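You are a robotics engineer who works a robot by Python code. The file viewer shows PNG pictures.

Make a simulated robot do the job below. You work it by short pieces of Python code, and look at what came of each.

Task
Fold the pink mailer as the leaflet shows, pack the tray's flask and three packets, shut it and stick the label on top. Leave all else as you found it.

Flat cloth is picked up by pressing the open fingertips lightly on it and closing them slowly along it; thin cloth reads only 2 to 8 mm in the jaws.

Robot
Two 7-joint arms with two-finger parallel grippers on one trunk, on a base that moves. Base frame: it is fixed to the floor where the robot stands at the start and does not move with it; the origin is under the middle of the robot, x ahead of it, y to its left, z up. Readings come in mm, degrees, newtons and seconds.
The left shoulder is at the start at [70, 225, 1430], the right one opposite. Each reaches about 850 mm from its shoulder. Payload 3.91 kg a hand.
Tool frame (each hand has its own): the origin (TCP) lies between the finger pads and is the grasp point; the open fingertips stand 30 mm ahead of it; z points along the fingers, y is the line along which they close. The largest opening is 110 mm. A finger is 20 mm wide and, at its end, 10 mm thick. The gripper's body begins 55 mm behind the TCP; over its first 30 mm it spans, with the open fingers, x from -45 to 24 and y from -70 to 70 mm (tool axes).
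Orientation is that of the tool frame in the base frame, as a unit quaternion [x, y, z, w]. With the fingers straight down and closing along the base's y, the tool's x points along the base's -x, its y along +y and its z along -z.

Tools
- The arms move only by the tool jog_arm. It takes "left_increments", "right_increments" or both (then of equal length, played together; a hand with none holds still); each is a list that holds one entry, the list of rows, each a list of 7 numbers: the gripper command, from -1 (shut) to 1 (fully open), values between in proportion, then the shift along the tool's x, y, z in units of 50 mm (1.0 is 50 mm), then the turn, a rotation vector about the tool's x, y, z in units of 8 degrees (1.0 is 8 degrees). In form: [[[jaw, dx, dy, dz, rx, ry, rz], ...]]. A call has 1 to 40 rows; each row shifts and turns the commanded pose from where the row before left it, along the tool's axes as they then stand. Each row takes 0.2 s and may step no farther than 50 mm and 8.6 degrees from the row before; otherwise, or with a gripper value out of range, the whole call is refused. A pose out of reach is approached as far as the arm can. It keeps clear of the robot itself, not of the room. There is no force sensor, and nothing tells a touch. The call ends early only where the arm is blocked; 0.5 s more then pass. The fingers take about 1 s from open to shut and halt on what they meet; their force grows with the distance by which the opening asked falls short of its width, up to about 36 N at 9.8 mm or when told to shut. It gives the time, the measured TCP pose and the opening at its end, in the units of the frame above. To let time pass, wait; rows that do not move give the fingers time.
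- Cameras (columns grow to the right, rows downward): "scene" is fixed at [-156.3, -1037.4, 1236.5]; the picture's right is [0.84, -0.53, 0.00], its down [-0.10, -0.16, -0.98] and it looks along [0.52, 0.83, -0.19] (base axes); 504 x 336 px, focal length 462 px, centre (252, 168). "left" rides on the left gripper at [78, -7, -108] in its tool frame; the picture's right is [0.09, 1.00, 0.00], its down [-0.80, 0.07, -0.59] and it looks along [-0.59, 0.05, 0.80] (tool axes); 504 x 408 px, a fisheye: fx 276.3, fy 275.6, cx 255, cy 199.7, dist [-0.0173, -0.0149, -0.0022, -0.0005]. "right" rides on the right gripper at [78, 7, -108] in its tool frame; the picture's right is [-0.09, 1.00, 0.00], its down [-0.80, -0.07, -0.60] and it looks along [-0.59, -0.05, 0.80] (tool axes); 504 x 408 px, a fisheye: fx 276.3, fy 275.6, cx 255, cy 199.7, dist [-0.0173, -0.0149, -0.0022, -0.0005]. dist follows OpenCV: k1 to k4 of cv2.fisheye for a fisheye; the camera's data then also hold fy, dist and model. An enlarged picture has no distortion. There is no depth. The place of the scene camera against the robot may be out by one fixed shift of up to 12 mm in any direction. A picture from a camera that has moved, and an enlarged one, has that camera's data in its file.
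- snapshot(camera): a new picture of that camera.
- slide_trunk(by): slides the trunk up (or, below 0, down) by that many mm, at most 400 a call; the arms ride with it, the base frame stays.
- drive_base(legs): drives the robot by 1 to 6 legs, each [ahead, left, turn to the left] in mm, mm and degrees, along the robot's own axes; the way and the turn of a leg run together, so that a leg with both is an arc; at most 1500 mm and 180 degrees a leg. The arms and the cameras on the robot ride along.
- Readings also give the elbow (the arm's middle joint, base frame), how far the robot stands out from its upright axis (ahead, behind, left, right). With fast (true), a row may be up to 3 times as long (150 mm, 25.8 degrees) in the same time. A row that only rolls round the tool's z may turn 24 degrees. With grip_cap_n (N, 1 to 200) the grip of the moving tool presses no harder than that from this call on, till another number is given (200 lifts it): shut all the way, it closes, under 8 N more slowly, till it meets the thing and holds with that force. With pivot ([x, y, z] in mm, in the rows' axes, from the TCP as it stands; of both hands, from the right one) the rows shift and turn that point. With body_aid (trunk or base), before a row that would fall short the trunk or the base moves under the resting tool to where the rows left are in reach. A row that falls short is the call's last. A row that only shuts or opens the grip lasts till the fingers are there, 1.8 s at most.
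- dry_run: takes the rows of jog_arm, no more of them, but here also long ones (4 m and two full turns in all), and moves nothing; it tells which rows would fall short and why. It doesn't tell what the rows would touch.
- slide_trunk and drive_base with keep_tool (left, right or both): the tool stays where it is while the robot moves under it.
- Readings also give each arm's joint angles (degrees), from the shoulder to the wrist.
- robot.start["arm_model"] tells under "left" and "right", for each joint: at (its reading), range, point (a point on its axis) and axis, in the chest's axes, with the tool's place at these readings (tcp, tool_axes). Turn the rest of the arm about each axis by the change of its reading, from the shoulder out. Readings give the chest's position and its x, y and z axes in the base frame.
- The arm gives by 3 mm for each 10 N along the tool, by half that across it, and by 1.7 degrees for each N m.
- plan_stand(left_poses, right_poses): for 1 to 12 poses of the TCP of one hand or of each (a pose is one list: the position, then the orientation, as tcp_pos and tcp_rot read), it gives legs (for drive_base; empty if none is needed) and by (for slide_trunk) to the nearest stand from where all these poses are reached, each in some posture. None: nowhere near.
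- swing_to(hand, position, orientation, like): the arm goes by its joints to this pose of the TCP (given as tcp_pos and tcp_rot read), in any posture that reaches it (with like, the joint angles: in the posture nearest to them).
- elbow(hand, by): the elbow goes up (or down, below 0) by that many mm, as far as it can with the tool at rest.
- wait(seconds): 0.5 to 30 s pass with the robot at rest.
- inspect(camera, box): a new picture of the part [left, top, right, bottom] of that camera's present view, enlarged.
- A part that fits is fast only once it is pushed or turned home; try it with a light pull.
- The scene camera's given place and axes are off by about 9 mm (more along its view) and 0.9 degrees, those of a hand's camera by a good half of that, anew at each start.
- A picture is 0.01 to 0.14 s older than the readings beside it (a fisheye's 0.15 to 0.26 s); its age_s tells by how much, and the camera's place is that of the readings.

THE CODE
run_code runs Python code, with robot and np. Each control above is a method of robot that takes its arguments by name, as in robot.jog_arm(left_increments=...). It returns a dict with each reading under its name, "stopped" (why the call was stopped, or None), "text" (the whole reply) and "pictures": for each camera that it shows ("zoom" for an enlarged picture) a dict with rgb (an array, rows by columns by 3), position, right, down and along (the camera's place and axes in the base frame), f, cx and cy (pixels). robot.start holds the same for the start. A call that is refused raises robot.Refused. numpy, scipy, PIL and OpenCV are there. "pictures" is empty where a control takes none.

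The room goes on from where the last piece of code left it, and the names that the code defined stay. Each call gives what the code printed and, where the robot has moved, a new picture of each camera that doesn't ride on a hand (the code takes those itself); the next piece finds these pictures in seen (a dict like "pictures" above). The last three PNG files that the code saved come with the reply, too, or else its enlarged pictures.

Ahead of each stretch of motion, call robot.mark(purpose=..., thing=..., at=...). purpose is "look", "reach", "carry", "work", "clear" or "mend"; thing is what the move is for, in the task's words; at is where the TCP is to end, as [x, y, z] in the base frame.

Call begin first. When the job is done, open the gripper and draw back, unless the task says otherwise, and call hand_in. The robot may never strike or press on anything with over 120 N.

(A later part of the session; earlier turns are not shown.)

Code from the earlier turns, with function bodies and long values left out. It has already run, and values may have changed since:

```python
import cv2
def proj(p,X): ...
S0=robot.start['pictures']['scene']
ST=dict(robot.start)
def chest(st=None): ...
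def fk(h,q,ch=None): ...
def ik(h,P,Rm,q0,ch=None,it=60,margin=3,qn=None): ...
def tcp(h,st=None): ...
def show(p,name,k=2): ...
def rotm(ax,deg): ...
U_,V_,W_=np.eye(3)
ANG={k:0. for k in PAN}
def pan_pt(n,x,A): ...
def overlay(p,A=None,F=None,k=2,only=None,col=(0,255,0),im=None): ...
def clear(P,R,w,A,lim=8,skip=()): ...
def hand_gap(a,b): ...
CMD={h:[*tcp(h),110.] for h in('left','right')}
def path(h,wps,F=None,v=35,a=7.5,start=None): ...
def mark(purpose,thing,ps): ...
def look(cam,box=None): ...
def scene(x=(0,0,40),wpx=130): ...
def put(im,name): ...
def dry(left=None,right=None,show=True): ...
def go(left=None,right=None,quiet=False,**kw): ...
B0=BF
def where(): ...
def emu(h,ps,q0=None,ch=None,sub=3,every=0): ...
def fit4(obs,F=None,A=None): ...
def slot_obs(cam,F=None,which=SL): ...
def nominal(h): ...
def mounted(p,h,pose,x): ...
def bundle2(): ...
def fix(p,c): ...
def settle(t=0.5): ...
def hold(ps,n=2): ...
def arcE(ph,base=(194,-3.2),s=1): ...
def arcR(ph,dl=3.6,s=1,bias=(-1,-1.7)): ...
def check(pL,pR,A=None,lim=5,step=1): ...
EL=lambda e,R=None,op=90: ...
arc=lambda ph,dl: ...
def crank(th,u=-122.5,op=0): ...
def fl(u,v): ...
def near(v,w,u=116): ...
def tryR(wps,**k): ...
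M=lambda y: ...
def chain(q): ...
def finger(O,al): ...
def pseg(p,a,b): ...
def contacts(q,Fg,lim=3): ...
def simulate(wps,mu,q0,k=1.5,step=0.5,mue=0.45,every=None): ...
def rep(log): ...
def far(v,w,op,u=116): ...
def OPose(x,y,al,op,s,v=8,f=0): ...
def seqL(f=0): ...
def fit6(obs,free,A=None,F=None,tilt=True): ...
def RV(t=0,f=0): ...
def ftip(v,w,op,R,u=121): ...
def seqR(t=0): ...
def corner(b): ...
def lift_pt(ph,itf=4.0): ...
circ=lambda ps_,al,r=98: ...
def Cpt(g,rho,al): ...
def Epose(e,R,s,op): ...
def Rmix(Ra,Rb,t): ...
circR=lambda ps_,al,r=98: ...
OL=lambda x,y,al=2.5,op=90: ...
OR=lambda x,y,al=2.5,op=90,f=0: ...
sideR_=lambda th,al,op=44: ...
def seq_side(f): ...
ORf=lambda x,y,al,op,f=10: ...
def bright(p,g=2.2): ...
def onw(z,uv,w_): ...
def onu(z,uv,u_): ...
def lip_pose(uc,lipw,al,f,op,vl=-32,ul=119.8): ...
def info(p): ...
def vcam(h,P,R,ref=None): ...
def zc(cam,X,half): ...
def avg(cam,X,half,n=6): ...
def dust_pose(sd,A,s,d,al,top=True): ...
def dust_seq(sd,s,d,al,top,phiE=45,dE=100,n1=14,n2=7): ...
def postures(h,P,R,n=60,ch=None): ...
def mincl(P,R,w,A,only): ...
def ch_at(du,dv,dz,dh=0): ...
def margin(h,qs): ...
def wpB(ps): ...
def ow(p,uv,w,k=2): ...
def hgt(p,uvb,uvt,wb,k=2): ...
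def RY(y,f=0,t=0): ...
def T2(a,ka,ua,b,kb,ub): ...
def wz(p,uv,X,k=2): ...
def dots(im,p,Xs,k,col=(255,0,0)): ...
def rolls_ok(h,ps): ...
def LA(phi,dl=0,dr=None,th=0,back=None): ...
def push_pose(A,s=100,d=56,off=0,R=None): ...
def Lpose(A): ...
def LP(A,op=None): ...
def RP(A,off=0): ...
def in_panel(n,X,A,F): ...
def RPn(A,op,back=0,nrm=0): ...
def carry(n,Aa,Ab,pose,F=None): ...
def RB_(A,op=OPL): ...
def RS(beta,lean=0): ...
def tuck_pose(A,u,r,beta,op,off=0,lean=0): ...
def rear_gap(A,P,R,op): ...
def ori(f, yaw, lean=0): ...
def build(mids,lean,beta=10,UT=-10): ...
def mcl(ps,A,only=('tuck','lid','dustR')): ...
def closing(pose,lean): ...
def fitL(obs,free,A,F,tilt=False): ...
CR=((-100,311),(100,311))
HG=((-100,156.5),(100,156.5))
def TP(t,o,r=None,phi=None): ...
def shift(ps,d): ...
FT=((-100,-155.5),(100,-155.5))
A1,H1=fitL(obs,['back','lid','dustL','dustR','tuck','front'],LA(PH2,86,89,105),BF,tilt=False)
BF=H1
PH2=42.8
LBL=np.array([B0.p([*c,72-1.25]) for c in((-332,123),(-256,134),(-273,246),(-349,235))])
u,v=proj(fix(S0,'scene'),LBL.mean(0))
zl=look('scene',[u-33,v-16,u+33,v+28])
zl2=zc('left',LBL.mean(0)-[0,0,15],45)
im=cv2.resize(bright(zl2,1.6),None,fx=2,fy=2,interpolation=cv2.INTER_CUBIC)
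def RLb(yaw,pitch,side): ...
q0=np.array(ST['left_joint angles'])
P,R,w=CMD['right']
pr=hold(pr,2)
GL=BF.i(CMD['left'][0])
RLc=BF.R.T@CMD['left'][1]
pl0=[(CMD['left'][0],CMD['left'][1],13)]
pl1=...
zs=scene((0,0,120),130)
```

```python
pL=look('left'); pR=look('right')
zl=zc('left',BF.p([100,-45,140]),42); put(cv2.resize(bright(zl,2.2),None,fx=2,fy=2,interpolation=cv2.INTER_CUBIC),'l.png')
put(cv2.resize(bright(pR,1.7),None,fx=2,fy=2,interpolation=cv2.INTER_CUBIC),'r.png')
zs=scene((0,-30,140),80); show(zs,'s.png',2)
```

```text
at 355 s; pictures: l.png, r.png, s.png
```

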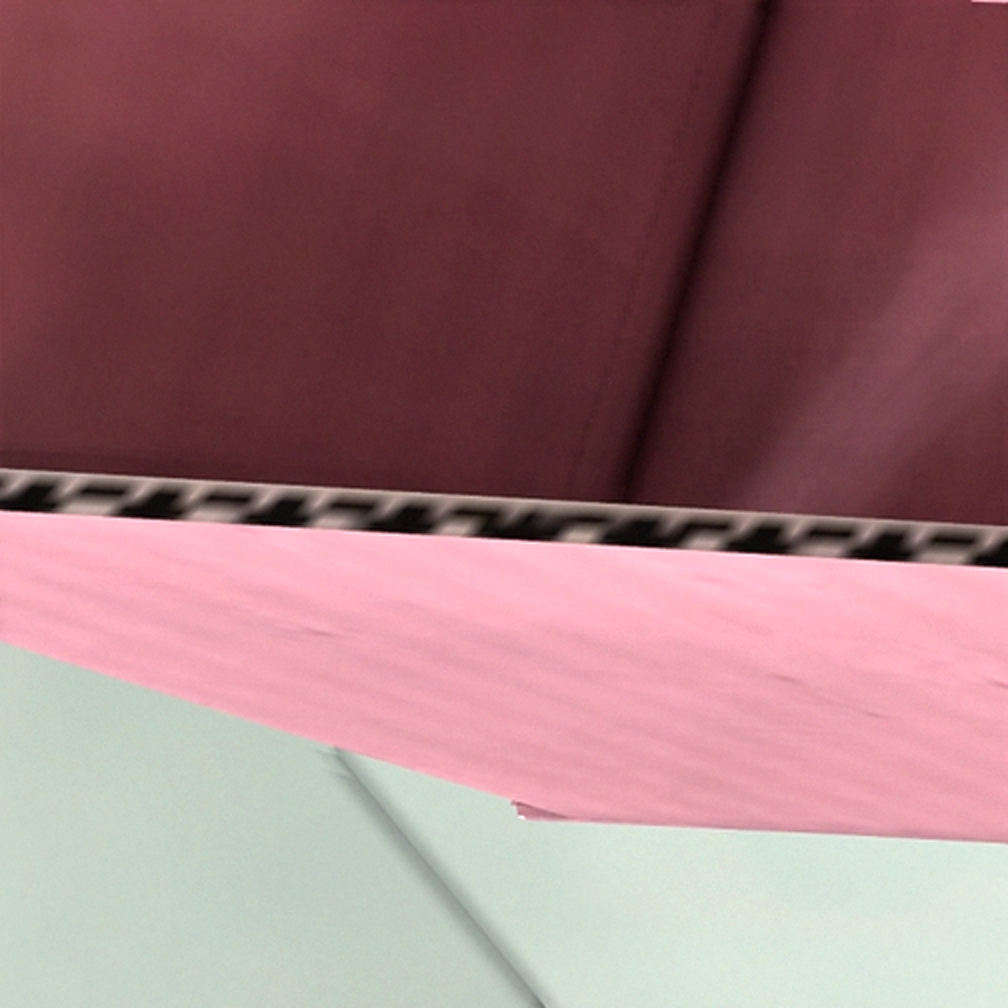

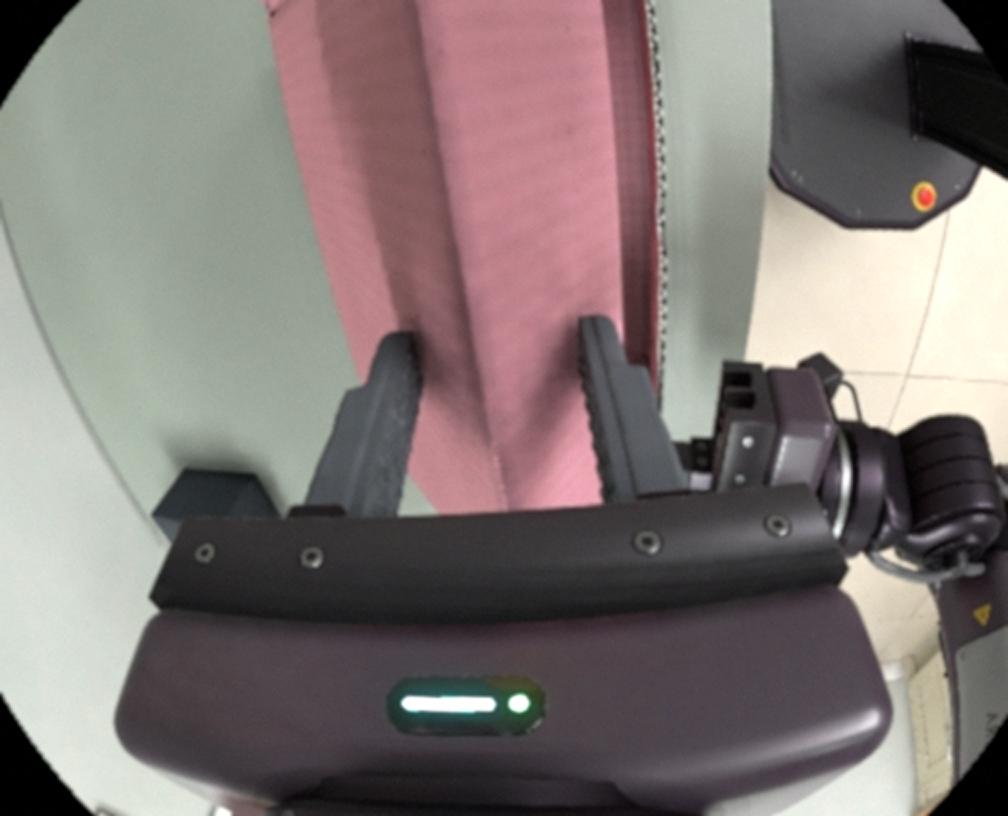

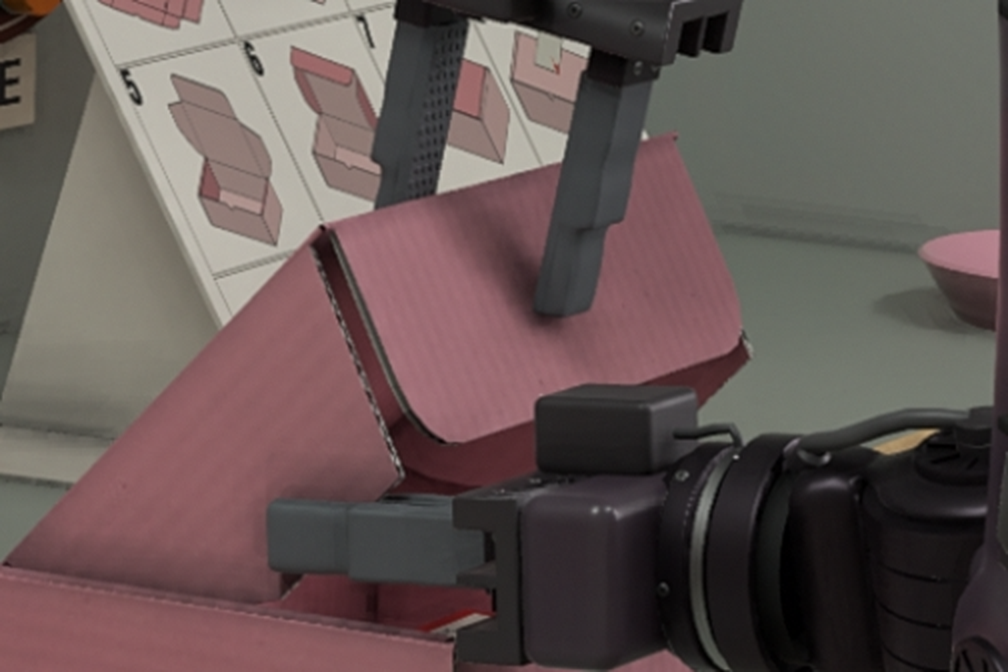

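```python
mark('clear','left dust flap',pl1)
go(hold(pl0+pl1,2),None)
A=LA(PH2,87,88,108)
pR=look('right'); put(overlay(pR,A,only=['sideL','sideR','front','lid','dustL','tuck']),'r.png')
zs=scene((0,0,100),130); show(zs,'s.png',2)
pL=look('left'); put(overlay(pL,A,only=['sideL','front','lid','dustL','tuck']),'l.png')
```

```text
left tcp [-224.8  -74.2  134.1] err [ 0.2  0.8 -0.9] [-0.1  0.1  0. ] w 15.7 q [14.2, 39.5, -95.3, 68.9, 73.5, -6.5, 12.7]
right tcp [-10.6 -29.9 186.9] err [-1.7 -0.5  2.8] [-0.2  0.1  0. ] w 47.3 q [81.0, 0.3, -120.5, 77.8, -57.5, -12.6, 86.0]
clock 359.6 chest z 1437.7 base [1200.2, -131.4, 116.6]
at 360 s; pictures: scene, r.png, s.png, l.png
```

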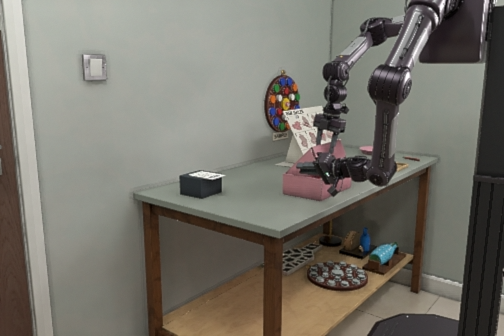

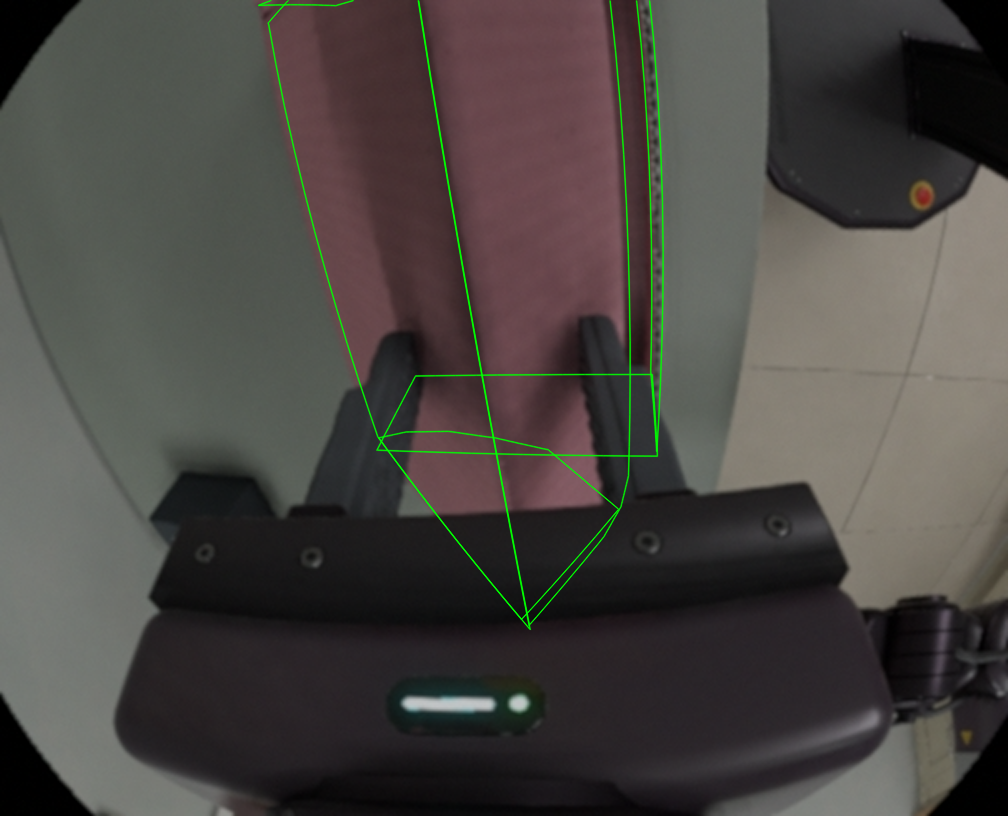

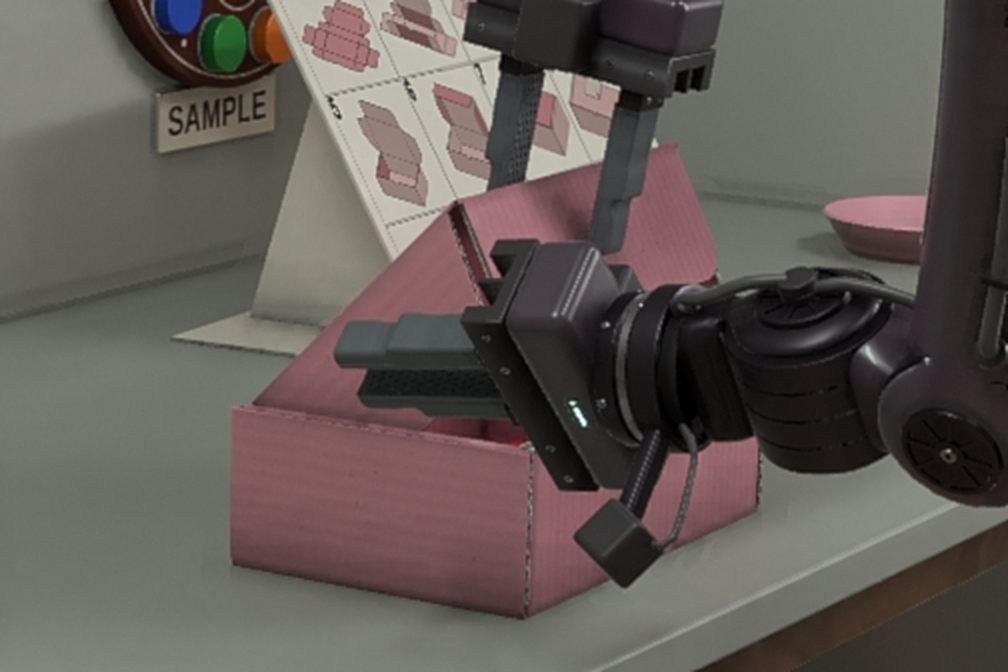

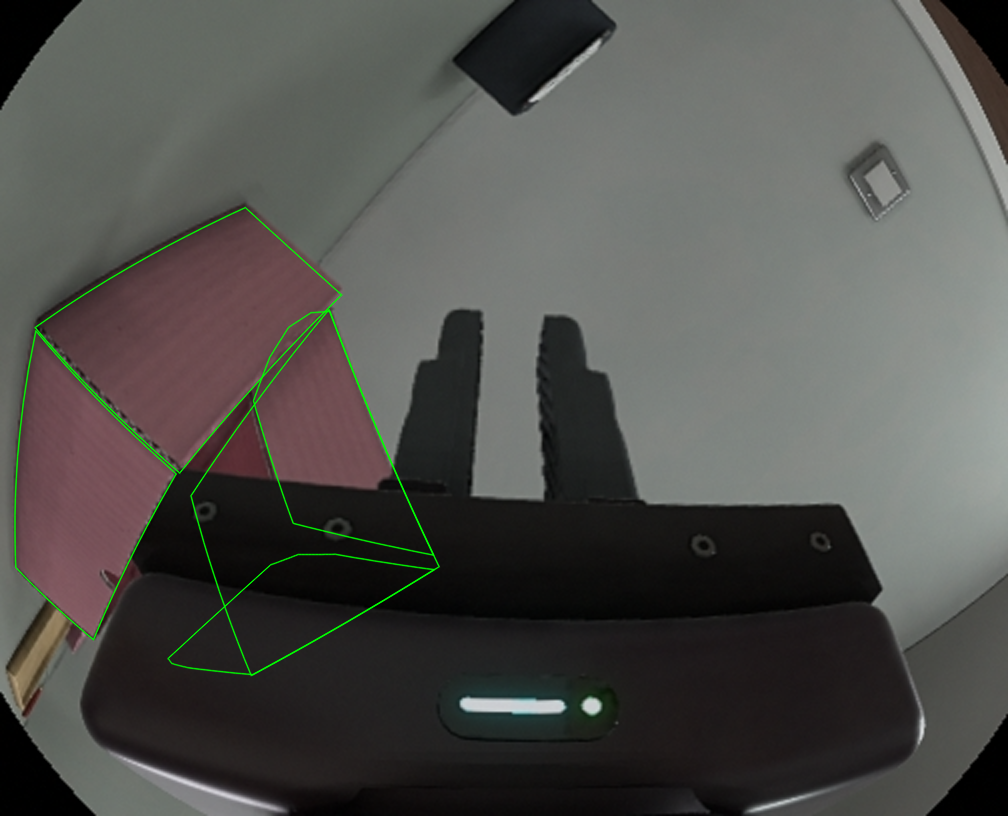

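```python
AS=LA(PH2,87,88,110); CS=tuple(CMD['right'])
def SP(phi): return carry('lid',AS,LA(phi,87,88,110),CS)
for ph in(58,64,68,70,72):
    P,R,w=SP(ph); A=LA(ph,87,88,110); print(ph,(BF.i(P)+[0,0,2.5]).round(),pan_pt('tuck',[0,384],A).round(),mincl(BF.i(P)+[0,0,2.5],BF.R.T@R,47,A,['front']),round(hand_gap((BF.i(CMD['left'][0]),BF.R.T@CMD['left'][1],16),(BF.i(P),BF.R.T@R,47))))
pr=[SP(p) for p in(46,50,54,58)]
mark('work','lid of the pink mailer',[SP(90)])
go(None,hold(pr,2))
A=LA(58,87,88,110)
pR=look('right'); put(overlay(pR,A,only=['front','lid','tuck']),'r.png')
zs=scene((0,-20,90),110); put(overlay(zs,A,only=['sideL','front','lid','tuck']),'s.png')
zl=zc('left',BF.p([-60,-72,85]),50); put(cv2.resize(bright(zl,1.7),None,fx=2,fy=2,interpolation=cv2.INTER_CUBIC),'l.png')
```

```text
58 [ -9. -54. 155.] [  0. -70.  88.] (36.7, 'front/tip+1') 127
64 [ -9. -61. 141.] [  0. -70.  73.] (20.8, 'front/tip+1') 120
68 [ -9. -65. 131.] [  0. -69.  62.] (10.5, 'front/tip+1') 118
70 [ -9. -66. 126.] [  0. -69.  57.] (5.8, 'front/tip+1') 117
72 [ -9. -68. 121.] [  0. -68.  52.] (2.3, 'front/tip+1') 116
left tcp [-224.8  -74.1  134. ] err [ 0.2  0.9 -1. ] [-0.2  0.2 -0. ] w 15.7 q [14.2, 39.5, -95.3, 68.9, 73.5, -6.5, 12.6]
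right tcp [-10.4 -54.8 154.4] err [-1.5 -1.2  1.8] [-0.5  0.1  0.1] w 47.5 q [76.3, -3.4, -126.6, 82.3, -54.3, -34.0, 94.5]
clock 360.9 chest z 1437.7 base [1200.2, -131.4, 116.6]
at 361 s; pictures: scene, r.png, s.png, l.png
```

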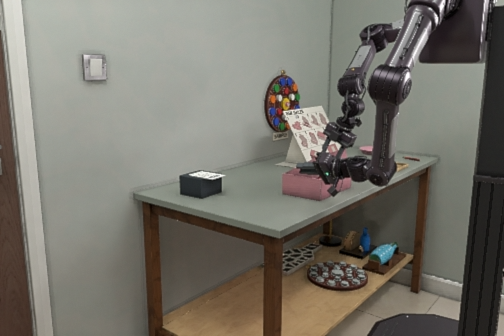

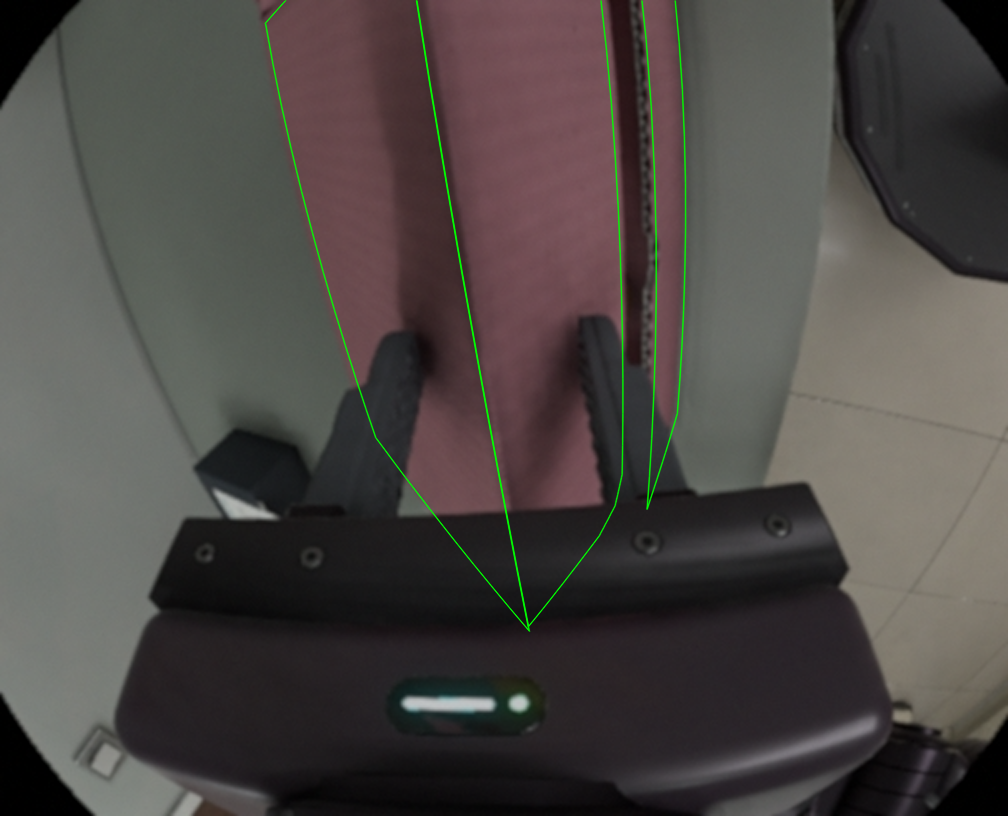

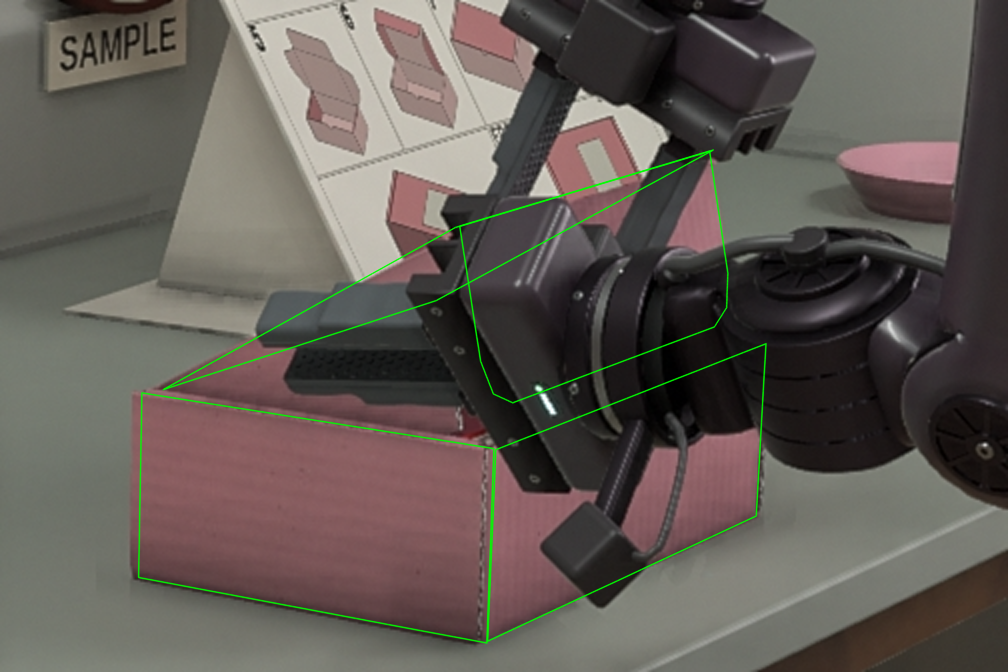

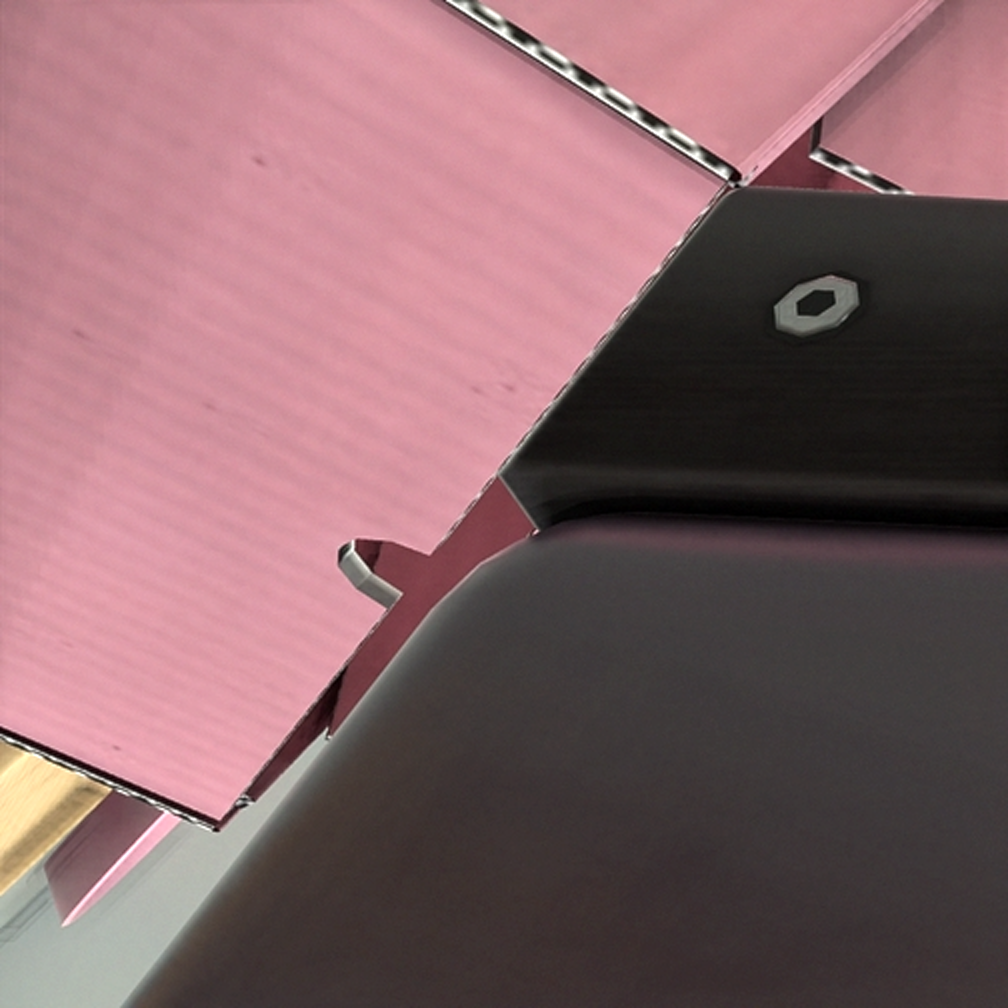

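```python
pr=[SP(p) for p in(61,64,66.5,69)]
pr=shift(pr,[0,1.0,0])
go(None,hold(pr,2))
A=LA(69,87,88,110)
pR=look('right'); put(overlay(pR,A,only=['front','lid']),'r.png')
zr=zc('right',BF.p([50,-74,78]),45); put(cv2.resize(bright(zr,1.8),None,fx=2,fy=2,interpolation=cv2.INTER_CUBIC),'z.png')
zl=zc('left',BF.p([-20,-76,75]),45); put(cv2.resize(bright(zl,1.7),None,fx=2,fy=2,interpolation=cv2.INTER_CUBIC),'l.png')
```

```text
left tcp [-224.6  -74.   133.9] err [ 0.4  1.  -1.1] [-0.2  0.2 -0. ] w 15.7 q [14.1, 39.4, -95.2, 68.7, 73.5, -6.4, 12.8]
right tcp [ -9.4 -65.3 126.5] err [-0.4 -0.7  0.1] [-0.3 -0.   0.2] w 46.8 q [67.7, -5.0, -128.2, 78.9, -52.2, -51.5, 93.7]
clock 362.2 chest z 1438.5 base [1200.2, -131.4, 116.6]
at 362 s; pictures: scene, r.png, z.png, l.png
```

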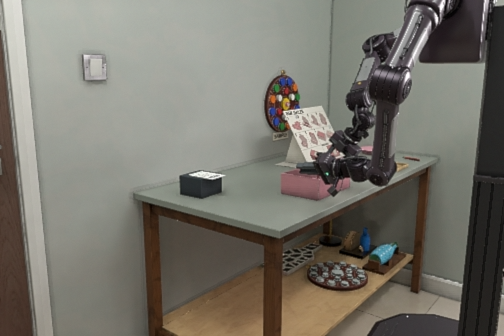

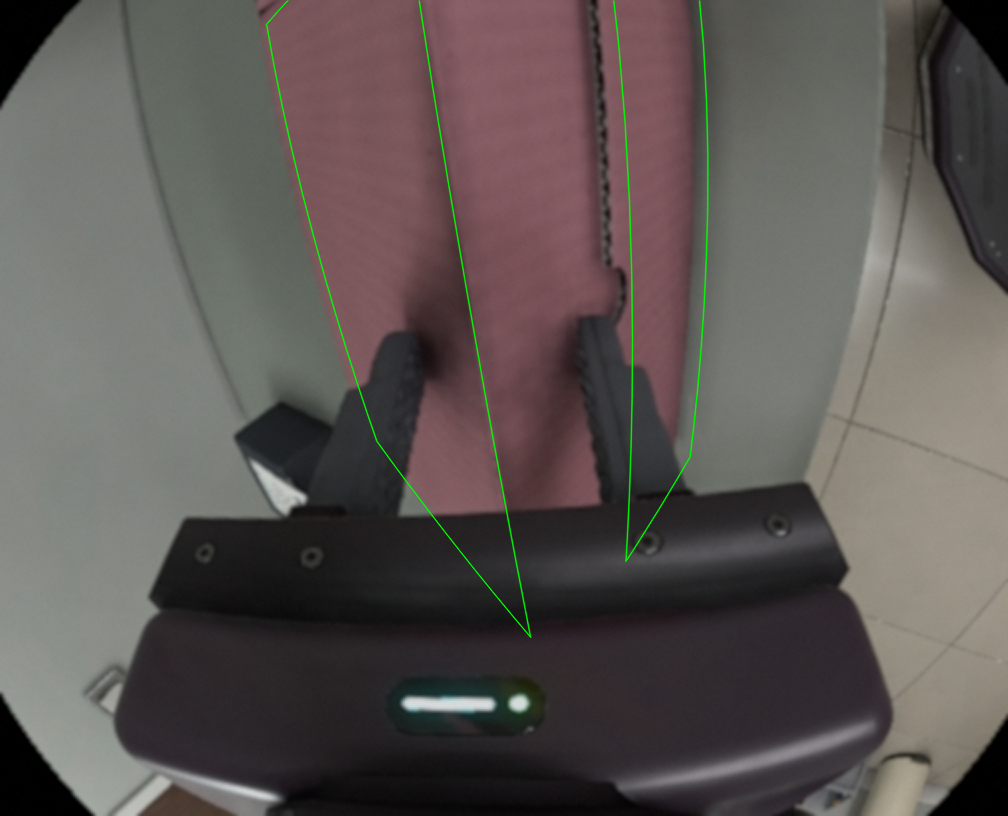

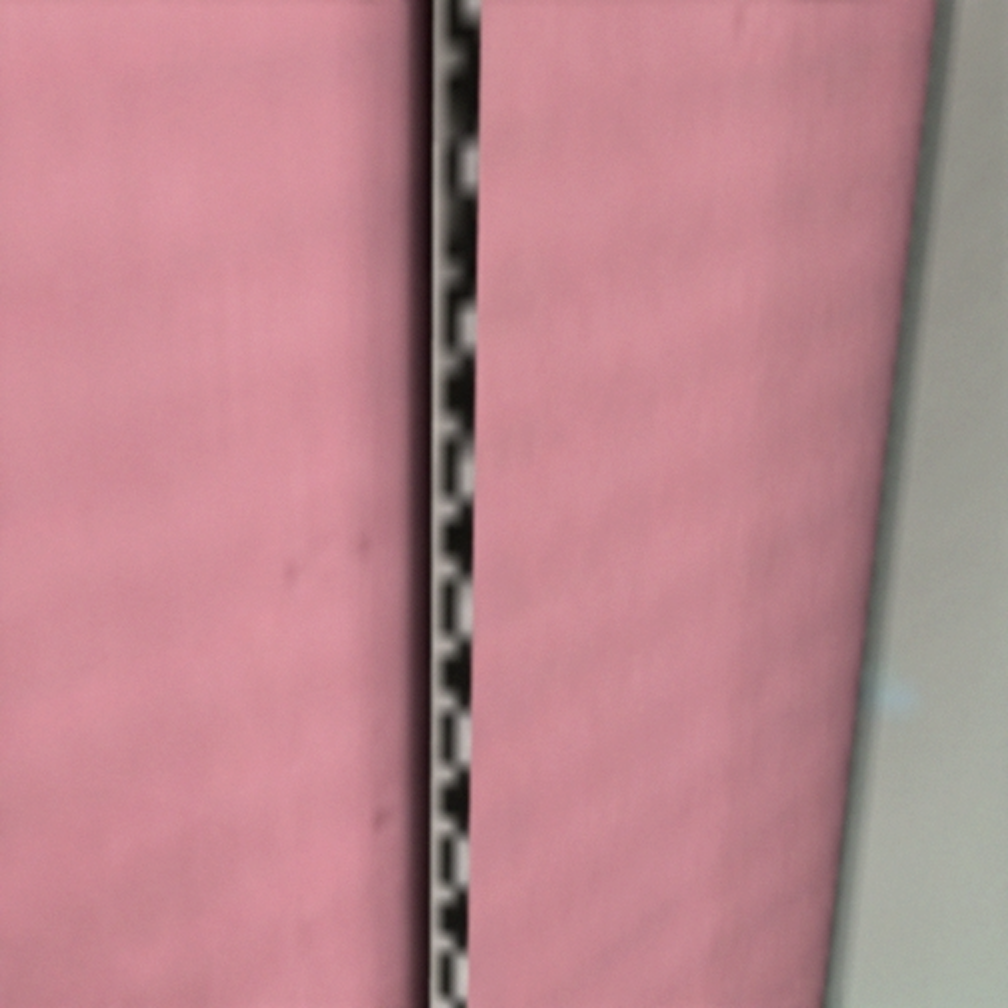

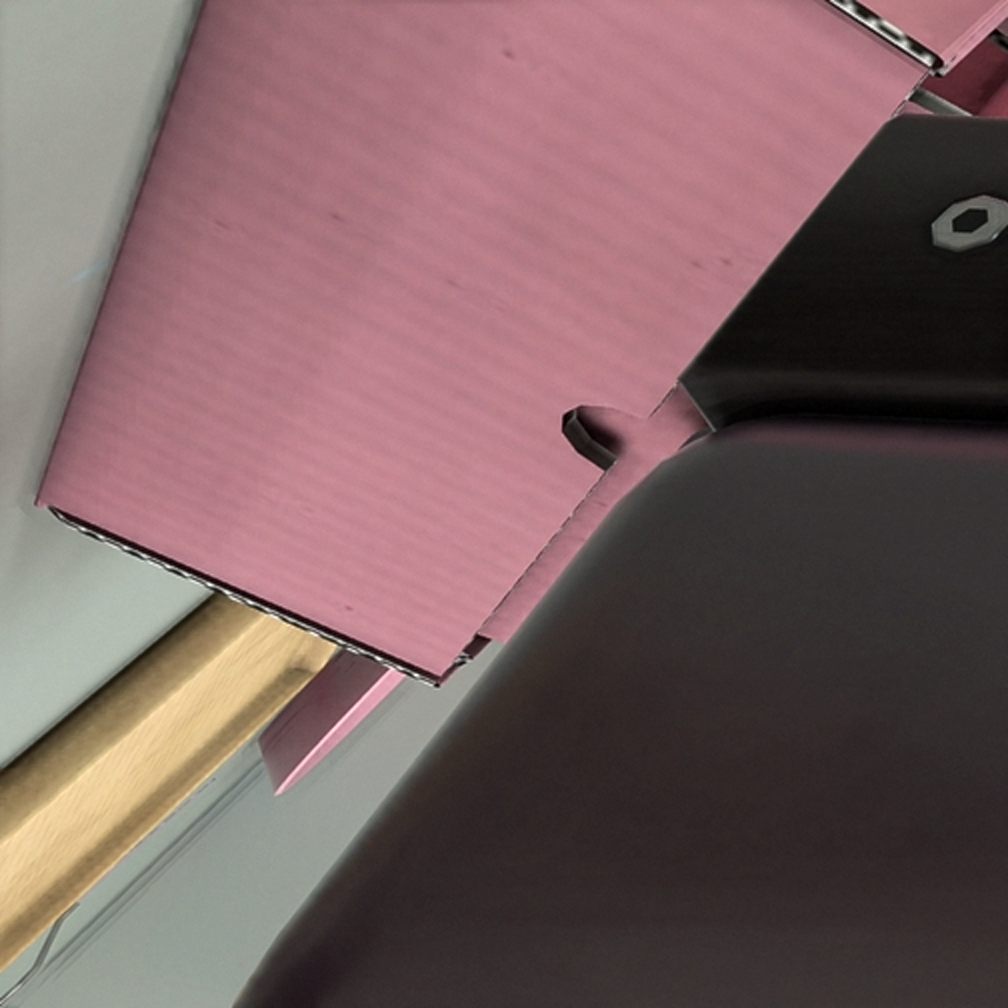

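```python
zs=scene((0,0,70),115); show(zs,'s.png',2)
pL=look('left'); put(cv2.resize(bright(pL,1.6),None,fx=2,fy=2,interpolation=cv2.INTER_CUBIC),'l.png')
put(cv2.resize(bright(pR,1.7),None,fx=2,fy=2,interpolation=cv2.INTER_CUBIC),'r.png')
```

```text
at 362 s; pictures: s.png, l.png, r.png
```

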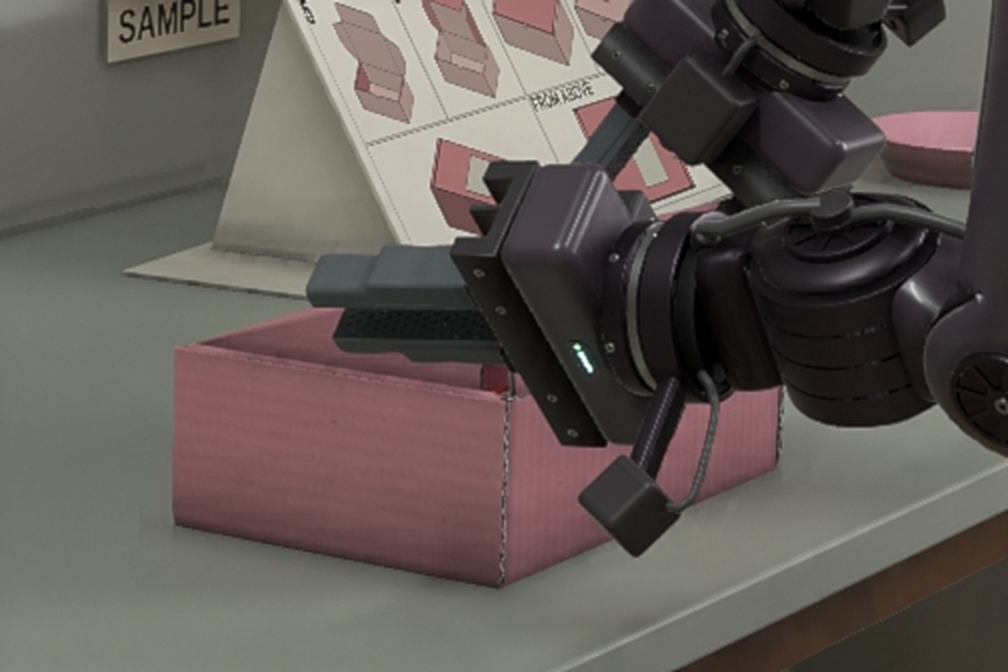

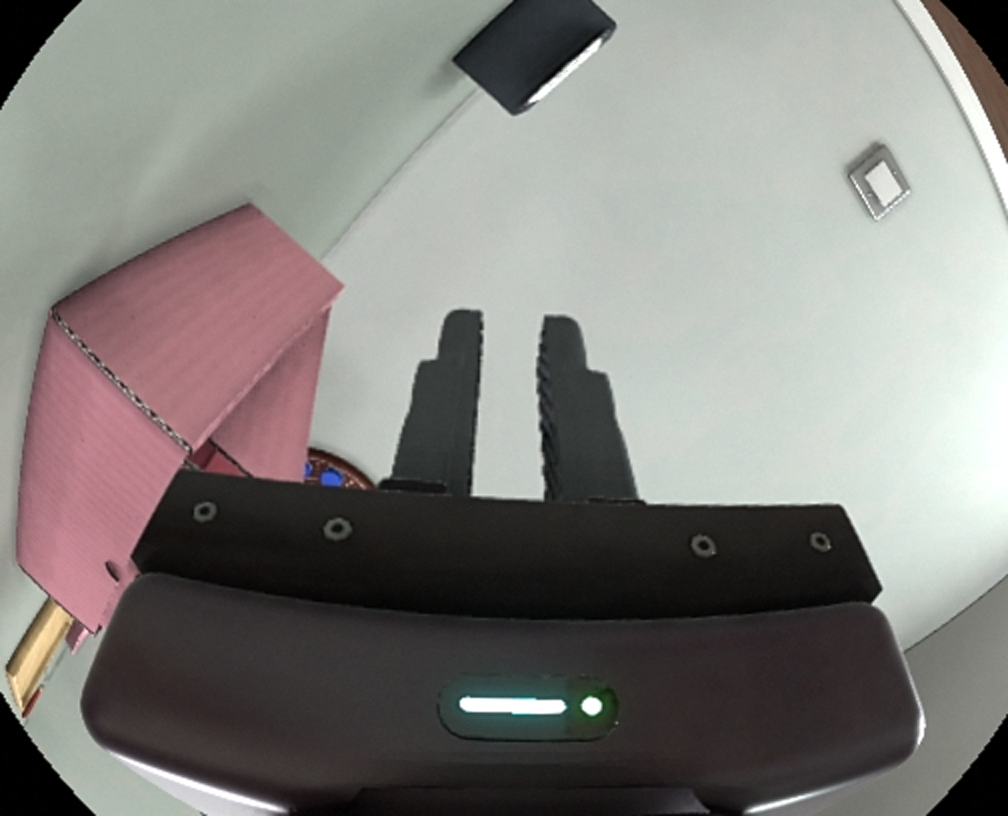

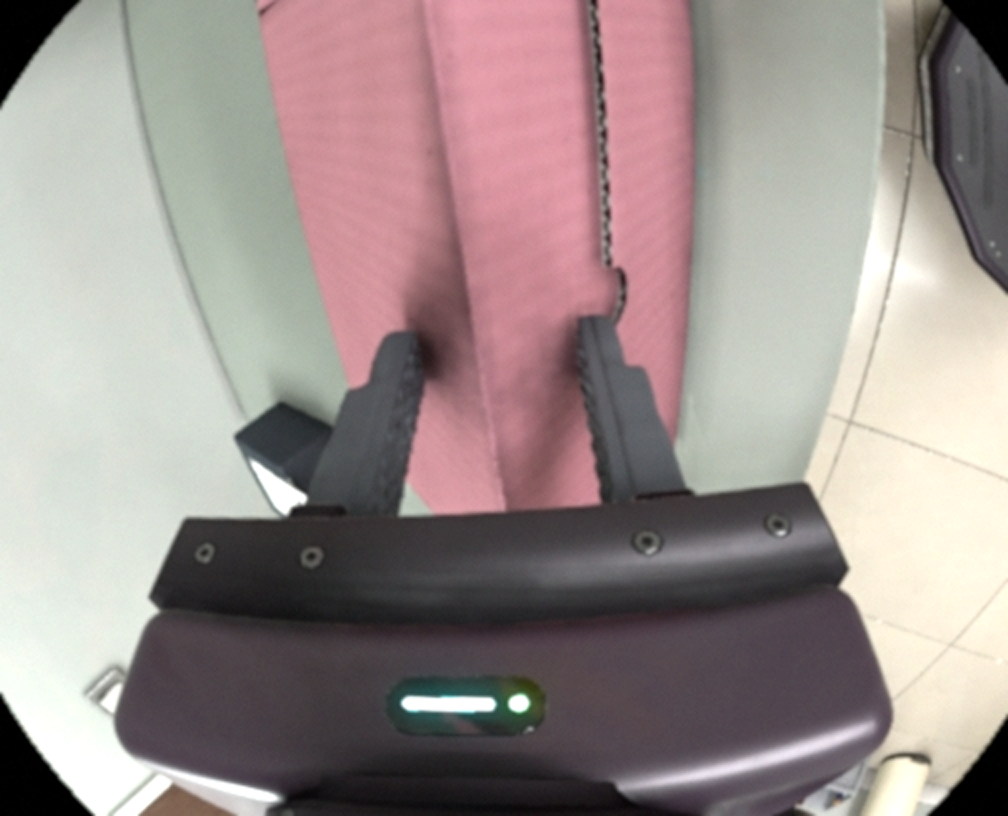

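```python
FB=((-100,-79),(100,-79)); LE=((-114.5,170),(-114.5,300))
obs=[(zs,2,'sideL',(-125,80),(175,524),.7),(zs,2,'sideL',(-125,-80),(499,586),.7),(zs,2,'sideL',(-202.5,-80),(506,400),.7),(zs,2,'sideL',(-202.5,80),(176,348),.7),(zs,2,'lid',(-114.5,156.5),(197,343),.7),(zs,2,'sideR',(125,-80),(779,467),.5),
(pR,2,'lid',CR,(425,20)),(pR,2,'lid',CR,(468,300)),(pR,2,'lid',CR,(503,500)),(pR,2,'lid',HG,(264,40)),(pR,2,'lid',HG,(325,310)),(pR,2,'front',FT,(594,20)),(pR,2,'front',FT,(607,250)),(pR,2,'front',FB,(690,30)),(pR,2,'front',FB,(689,300)),
(pL,2,'sideL',(-125,80),(250,205)),(pL,2,'sideL',(-202.5,80),(344,287)),(pL,2,'sideL',(-125,-80),(54,309)),(pL,2,'sideL',(-202.5,-80),(191,452)),(pL,2,'lid',(-114.5,156.5),(330,306)),(pL,2,'lid',LE,(309,446))]
A1,H1=fitL(obs,['back','lid','front'],LA(69,87,88,110),BF,tilt=True)
A1,H1=fitL(obs,['back','lid','front'],LA(69,87,88,110),BF,tilt=False)
P,R=tcp('right'); w=ST['right_grip_width']
print('front tip',(in_panel('tuck',P+R@np.array([0,w/2,30]),A1,H1)-[0,311,0]).round(1),'rear tip',(in_panel('lid',P+R@np.array([0,-w/2,30]),A1,H1)-[0,311,0]).round(1))
print('crease',pan_pt('lid',[0,311],A1).round(1),'tip',pan_pt('tuck',[0,384],A1).round(1),'wall top',pan_pt('front',[0,-155.5],A1).round(1))
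```

```text
{'back': 91.6, 'lid': 69.6, 'front': 90.2} [ 1.2  7.5 -1.5 -0.2 -0.2 -0.8] res [0.5 1.  0.9 0.9 1.1 0.1 0.6 0.2 0.7 0.  0.8 0.1 0.1 0.4 1.1 0.6 1.6 0.6
 1.6 1.7 0.2]
{'back': 92.0, 'lid': 69.1, 'front': 90.4} [ 0.1  7.  -1.4  0.   0.   0. ] res [0.6 1.  0.9 1.1 1.  0.  0.9 0.4 0.4 0.1 0.5 0.1 0.1 0.2 0.8 1.7 2.6 0.9
 1.8 2.3 1.2]
front tip [-8.3 39.1 -4.8] rear tip [ -7.8 -35.8   0.1]
crease [  0.  -69.8 127.6] tip [  0.  -68.4  54.6] wall top [  0.  -78.4  76.5]
at 362 s; pictures: none, as the robot has not moved
```

```python
BF=H1; BK=92; ANG.update(A1)
Pc,Rc,wc=CMD['right']; RcB=BF.R.T@Rc
tip0=BF.i(Pc+Rc@np.array([0,-wc/2,30])); print(tip0, pan_pt('lid',[-7.8,311-35.8,-1.25],A1))
dcorr=tip0-pan_pt('lid',[-7.8,311-35.8,-1.25],A1)
Rend=RS(0,4)
def FP(phi,t,op,bk):
    A=LA(phi,88,88,95,bk); R=Rmix(RcB,Rend,t); C=pan_pt('lid',[-7.8,311-35.8,-1.25],A)+dcorr*(1-t)*np.array([1,1,1])
    return (*BF.pose(C-R@np.array([0,-op/2,30]),R),op)
steps=[(71.3,0.04,52,92),(73,0.2,53,92),(76,0.36,53,91.7),(79.5,0.52,53,91.3),(83,0.68,53,90.8),(86,0.82,53,90.4),(88.5,0.93,53,90),(90.3,1,53,90),(91.5,1,53,90)]
pr=[FP(*s) for s in steps]
for s,(P,R,w) in zip(steps,pr):
    A=LA(s[0],88,88,90+max(0,(90-s[0]))*0.75,s[3]); print(s[0],BF.i(P).round(1),clear(BF.i(P),BF.R.T@R,w,A,lim=8))
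print(rolls_ok('right',pr))
go(None,hold(pr,2))
pR=look('right'); put(cv2.resize(bright(pR,1.5),None,fx=2,fy=2,interpolation=cv2.INTER_CUBIC),'r.png')
zs=scene((0,0,60),115); show(zs,'s.png',2)
```

```text
[ -7.27690214 -35.49219627 115.71088191] [ -7.8        -35.52788512 117.14140189]
71.3 [ -7.3 -74.2 125.2] {'front/tip+1': 6.2, 'lid/tip-1': -0.3, 'tuck/tip+1': 4.0}
73 [ -7.1 -74.5 125.6] {'lid/tip-1': -0.1, 'tuck/tip+1': 7.9}
76 [ -6.9 -74.3 123.6] {'lid/tip-1': 0.1}
79.5 [ -6.6 -73.5 120.4] {'lid/tip-1': 0.2}
83 [ -6.3 -71.7 116.8] {'lid/tip-1': 0.2}
86 [ -6.1 -69.6 113.5] {'lid/tip-1': -0.1}
88.5 [ -5.8 -67.4 110.5] {'lid/tip-1': -0.4}
90.3 [ -5.7 -66.2 108.1] {'lid/tip-1': -0.6}
91.5 [ -5.7 -66.2 105.6] {'lid/tip-1': -0.8}
(np.float64(5.813636989847343), np.float64(3.995031050348536))
left tcp [-222.7  -86.4  133.9] err [ 0.3  1.  -1.1] [-0.2  0.2 -0. ] w 15.7 q [14.1, 39.4, -95.2, 68.7, 73.5, -6.4, 12.7]
right tcp [ -7.8 -65.1 107.6] err [-2.1  1.   2. ] [-0.  -0.2 -0.1] w 52.6 q [68.0, 1.1, -118.7, 65.4, -51.1, -7.7, 73.2]
clock 364.5 chest z 1438.4 base [1200.2, -131.4, 116.6]
at 365 s; pictures: scene, r.png, s.png
```

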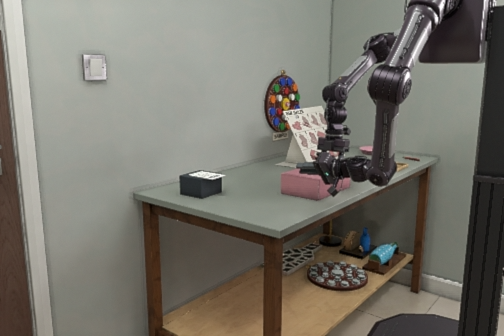

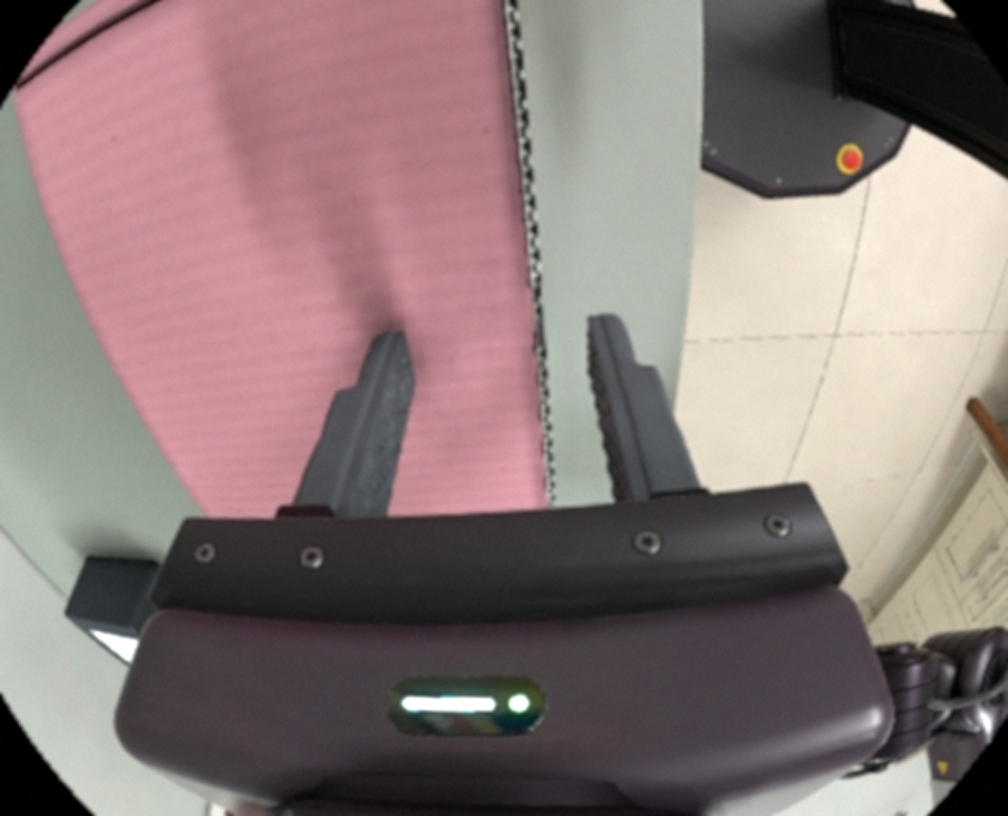

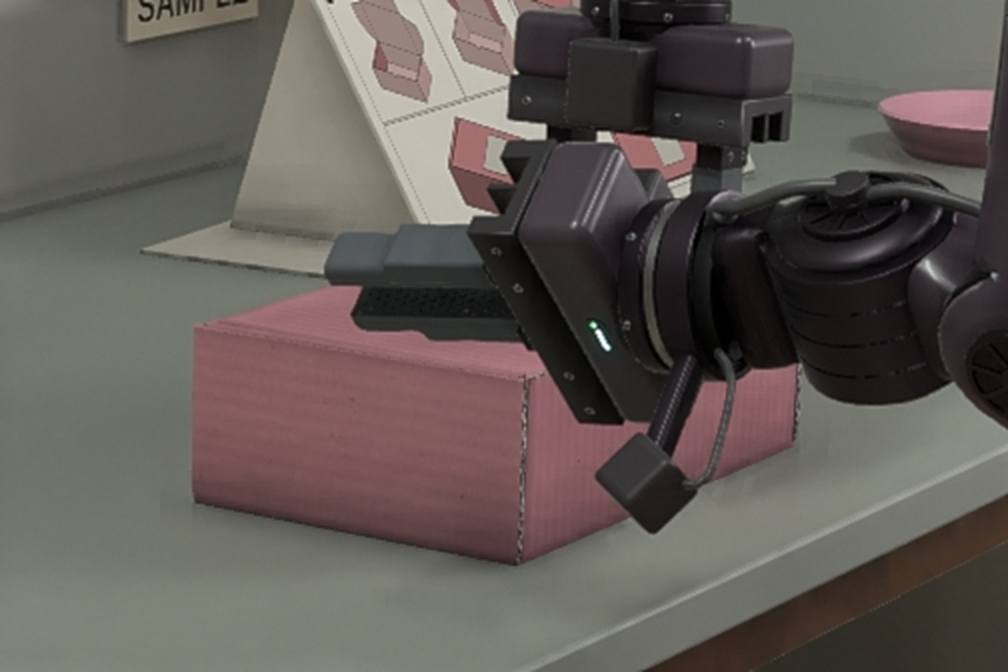

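```python
c0,A0=chest(); print(BF.i(LBL).round(1))
Lc=BF.i(LBL); aL=np.degrees(np.arctan2(*(Lc[1]-Lc[0])[1::-1])); print('label yaw',aL)
for dz in(-140,-170,-200,-230):
    ch=ch_at(0,0,dz)
    Rg=RLb(aL,0,-1); Pg=(Lc[0]+Lc[1])/2+[0,0,2]-15*Rg[:,2]
    Rp_=RLb(0,8,-1); Pp=np.array([20,-41,93.])-30*Rp_[:,2]
    qs0=[np.array(ST['left_joint angles'])]
    for k in range(1,9): qs0.append(ik('left',*tcp('left'),qs0[-1],ch_at(0,0,dz*k/8),margin=0.5)[0])
    ps=path('left',[(Pg-[0,60,0],Rg,10),(Pg,Rg,10)]); n1=len(ps)
    ps+=path('left',[(Pg+[0,-40,40],Rg,0),([-150,-60,140],Rp_,0),(Pp+[0,0,30],Rp_,0),(Pp,Rp_,0),(Pp-[0,40,0],Rp_,0)],start=ps[-1])
    qs=emu('left',ps,qs0[-1],ch,sub=2)
    print(dz,'L grasp',qs[n1-1].round(),np.linalg.norm(fk('left',qs[n1-1],ch)[0]-ps[n1-1][0]).round(),'place',qs[-1].round(),np.linalg.norm(fk('left',qs[-1],ch)[0]-ps[-1][0]).round(),margin('left',qs))
    for lean in(15,30):
        P,R=BF.pose([25,40,108],RS(0,lean)); q,e=ik('right',P,R,ST['right_joint angles'],ch,it=100); print('    R',lean,q.round(),round(e,1))
```

```text
[[-344.3  227.9   70.8]
 [-267.6  232.5   70.8]
 [-275.2  345.6   70.8]
 [-351.9  340.9   70.8]]
label yaw 3.462172801413717
-140 L grasp [ 43.   7. -29.   8.  18.  38. -54.] 0.0 place [  14.  -19. -146.    2.   84.  -84.  -18.] 103.0 [ 80.   2.   0.   0.   0.  31. 118.]
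    R 15 [  84.   17. -111.   74.  -53.    7.   66.] 0.1
    R 30 [  80.   27. -110.   80.  -39.   10.   61.] 0.0
-170 L grasp [ 44.  17. -87.  19.  45.   3.  -4.] 0.0 place [ 11.  20. -94.  96.  83. -17. -74.] 0.0 [77. 40. 42. 17.  1. 88. 97.]
    R 15 [  87.   18. -109.   77.  -56.    7.   67.] 0.0
    R 30 [  83.   28. -108.   83.  -42.   11.   63.] 0.0
-200 L grasp [ 46.  27. -88.  39.  43.  -4.  -9.] 0.0 place [ 10.  21. -92. 103.  83. -17. -80.] 0.0 [76. 43. 45. 25.  1. 87. 91.]
    R 15 [  90.   20. -107.   80.  -59.    8.   69.] 0.0
    R 30 [  86.   30. -106.   86.  -45.   11.   65.] 0.0
-230 L grasp [ 48.  34. -87.  50.  41.  -8. -12.] 0.0 place [ 10.  22. -91. 109.  83. -17. -86.] 0.0 [76. 44. 47. 20.  1. 85. 85.]
    R 15 [  92.   20. -105.   82.  -62.    9.   70.] 0.0
    R 30 [  88.   31. -104.   88.  -48.   12.   66.] 0.1
at 365 s; pictures: none, as the robot has not moved
```

```python
G=BF.i(CMD['right'][0]); Rc=BF.R.T@CMD['right'][1]
pr=path('right',[(G+[0,0,14],Rc,50,14),([25,-20,155],RS(0,12),25,28),([75,35,185],RS(0,22),0,30)])
mark('clear','lid of the pink mailer',pr)
go(None,hold(pr,2))
pR=look('right'); put(overlay(pR,LA(90,88,88,90,90),only=['front','lid','sideR','sideL']),'r.png')
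zs=scene((0,0,60),115); show(zs,'s.png',2)
zl=zc('left',BF.p([-125,-20,70]),60); put(cv2.resize(bright(zl,1.7),None,fx=2,fy=2,interpolation=cv2.INTER_CUBIC),'l.png')
```

```text
left tcp [-222.7  -86.5  133.9] err [ 0.4  1.  -1.1] [-0.2  0.2 -0. ] w 15.7 q [14.1, 39.4, -95.2, 68.6, 73.6, -6.4, 12.8]
right tcp [ 73.9  35.3 185.4] err [-1.1  0.3  0.4] [-0.5  0.2 -0. ] w 0.2 q [76.7, 26.0, -114.2, 75.4, -39.6, 7.9, 57.8]
clock 366.5 chest z 1439.1 base [1200.2, -131.4, 116.6]
at 367 s; pictures: scene, r.png, s.png, l.png
```

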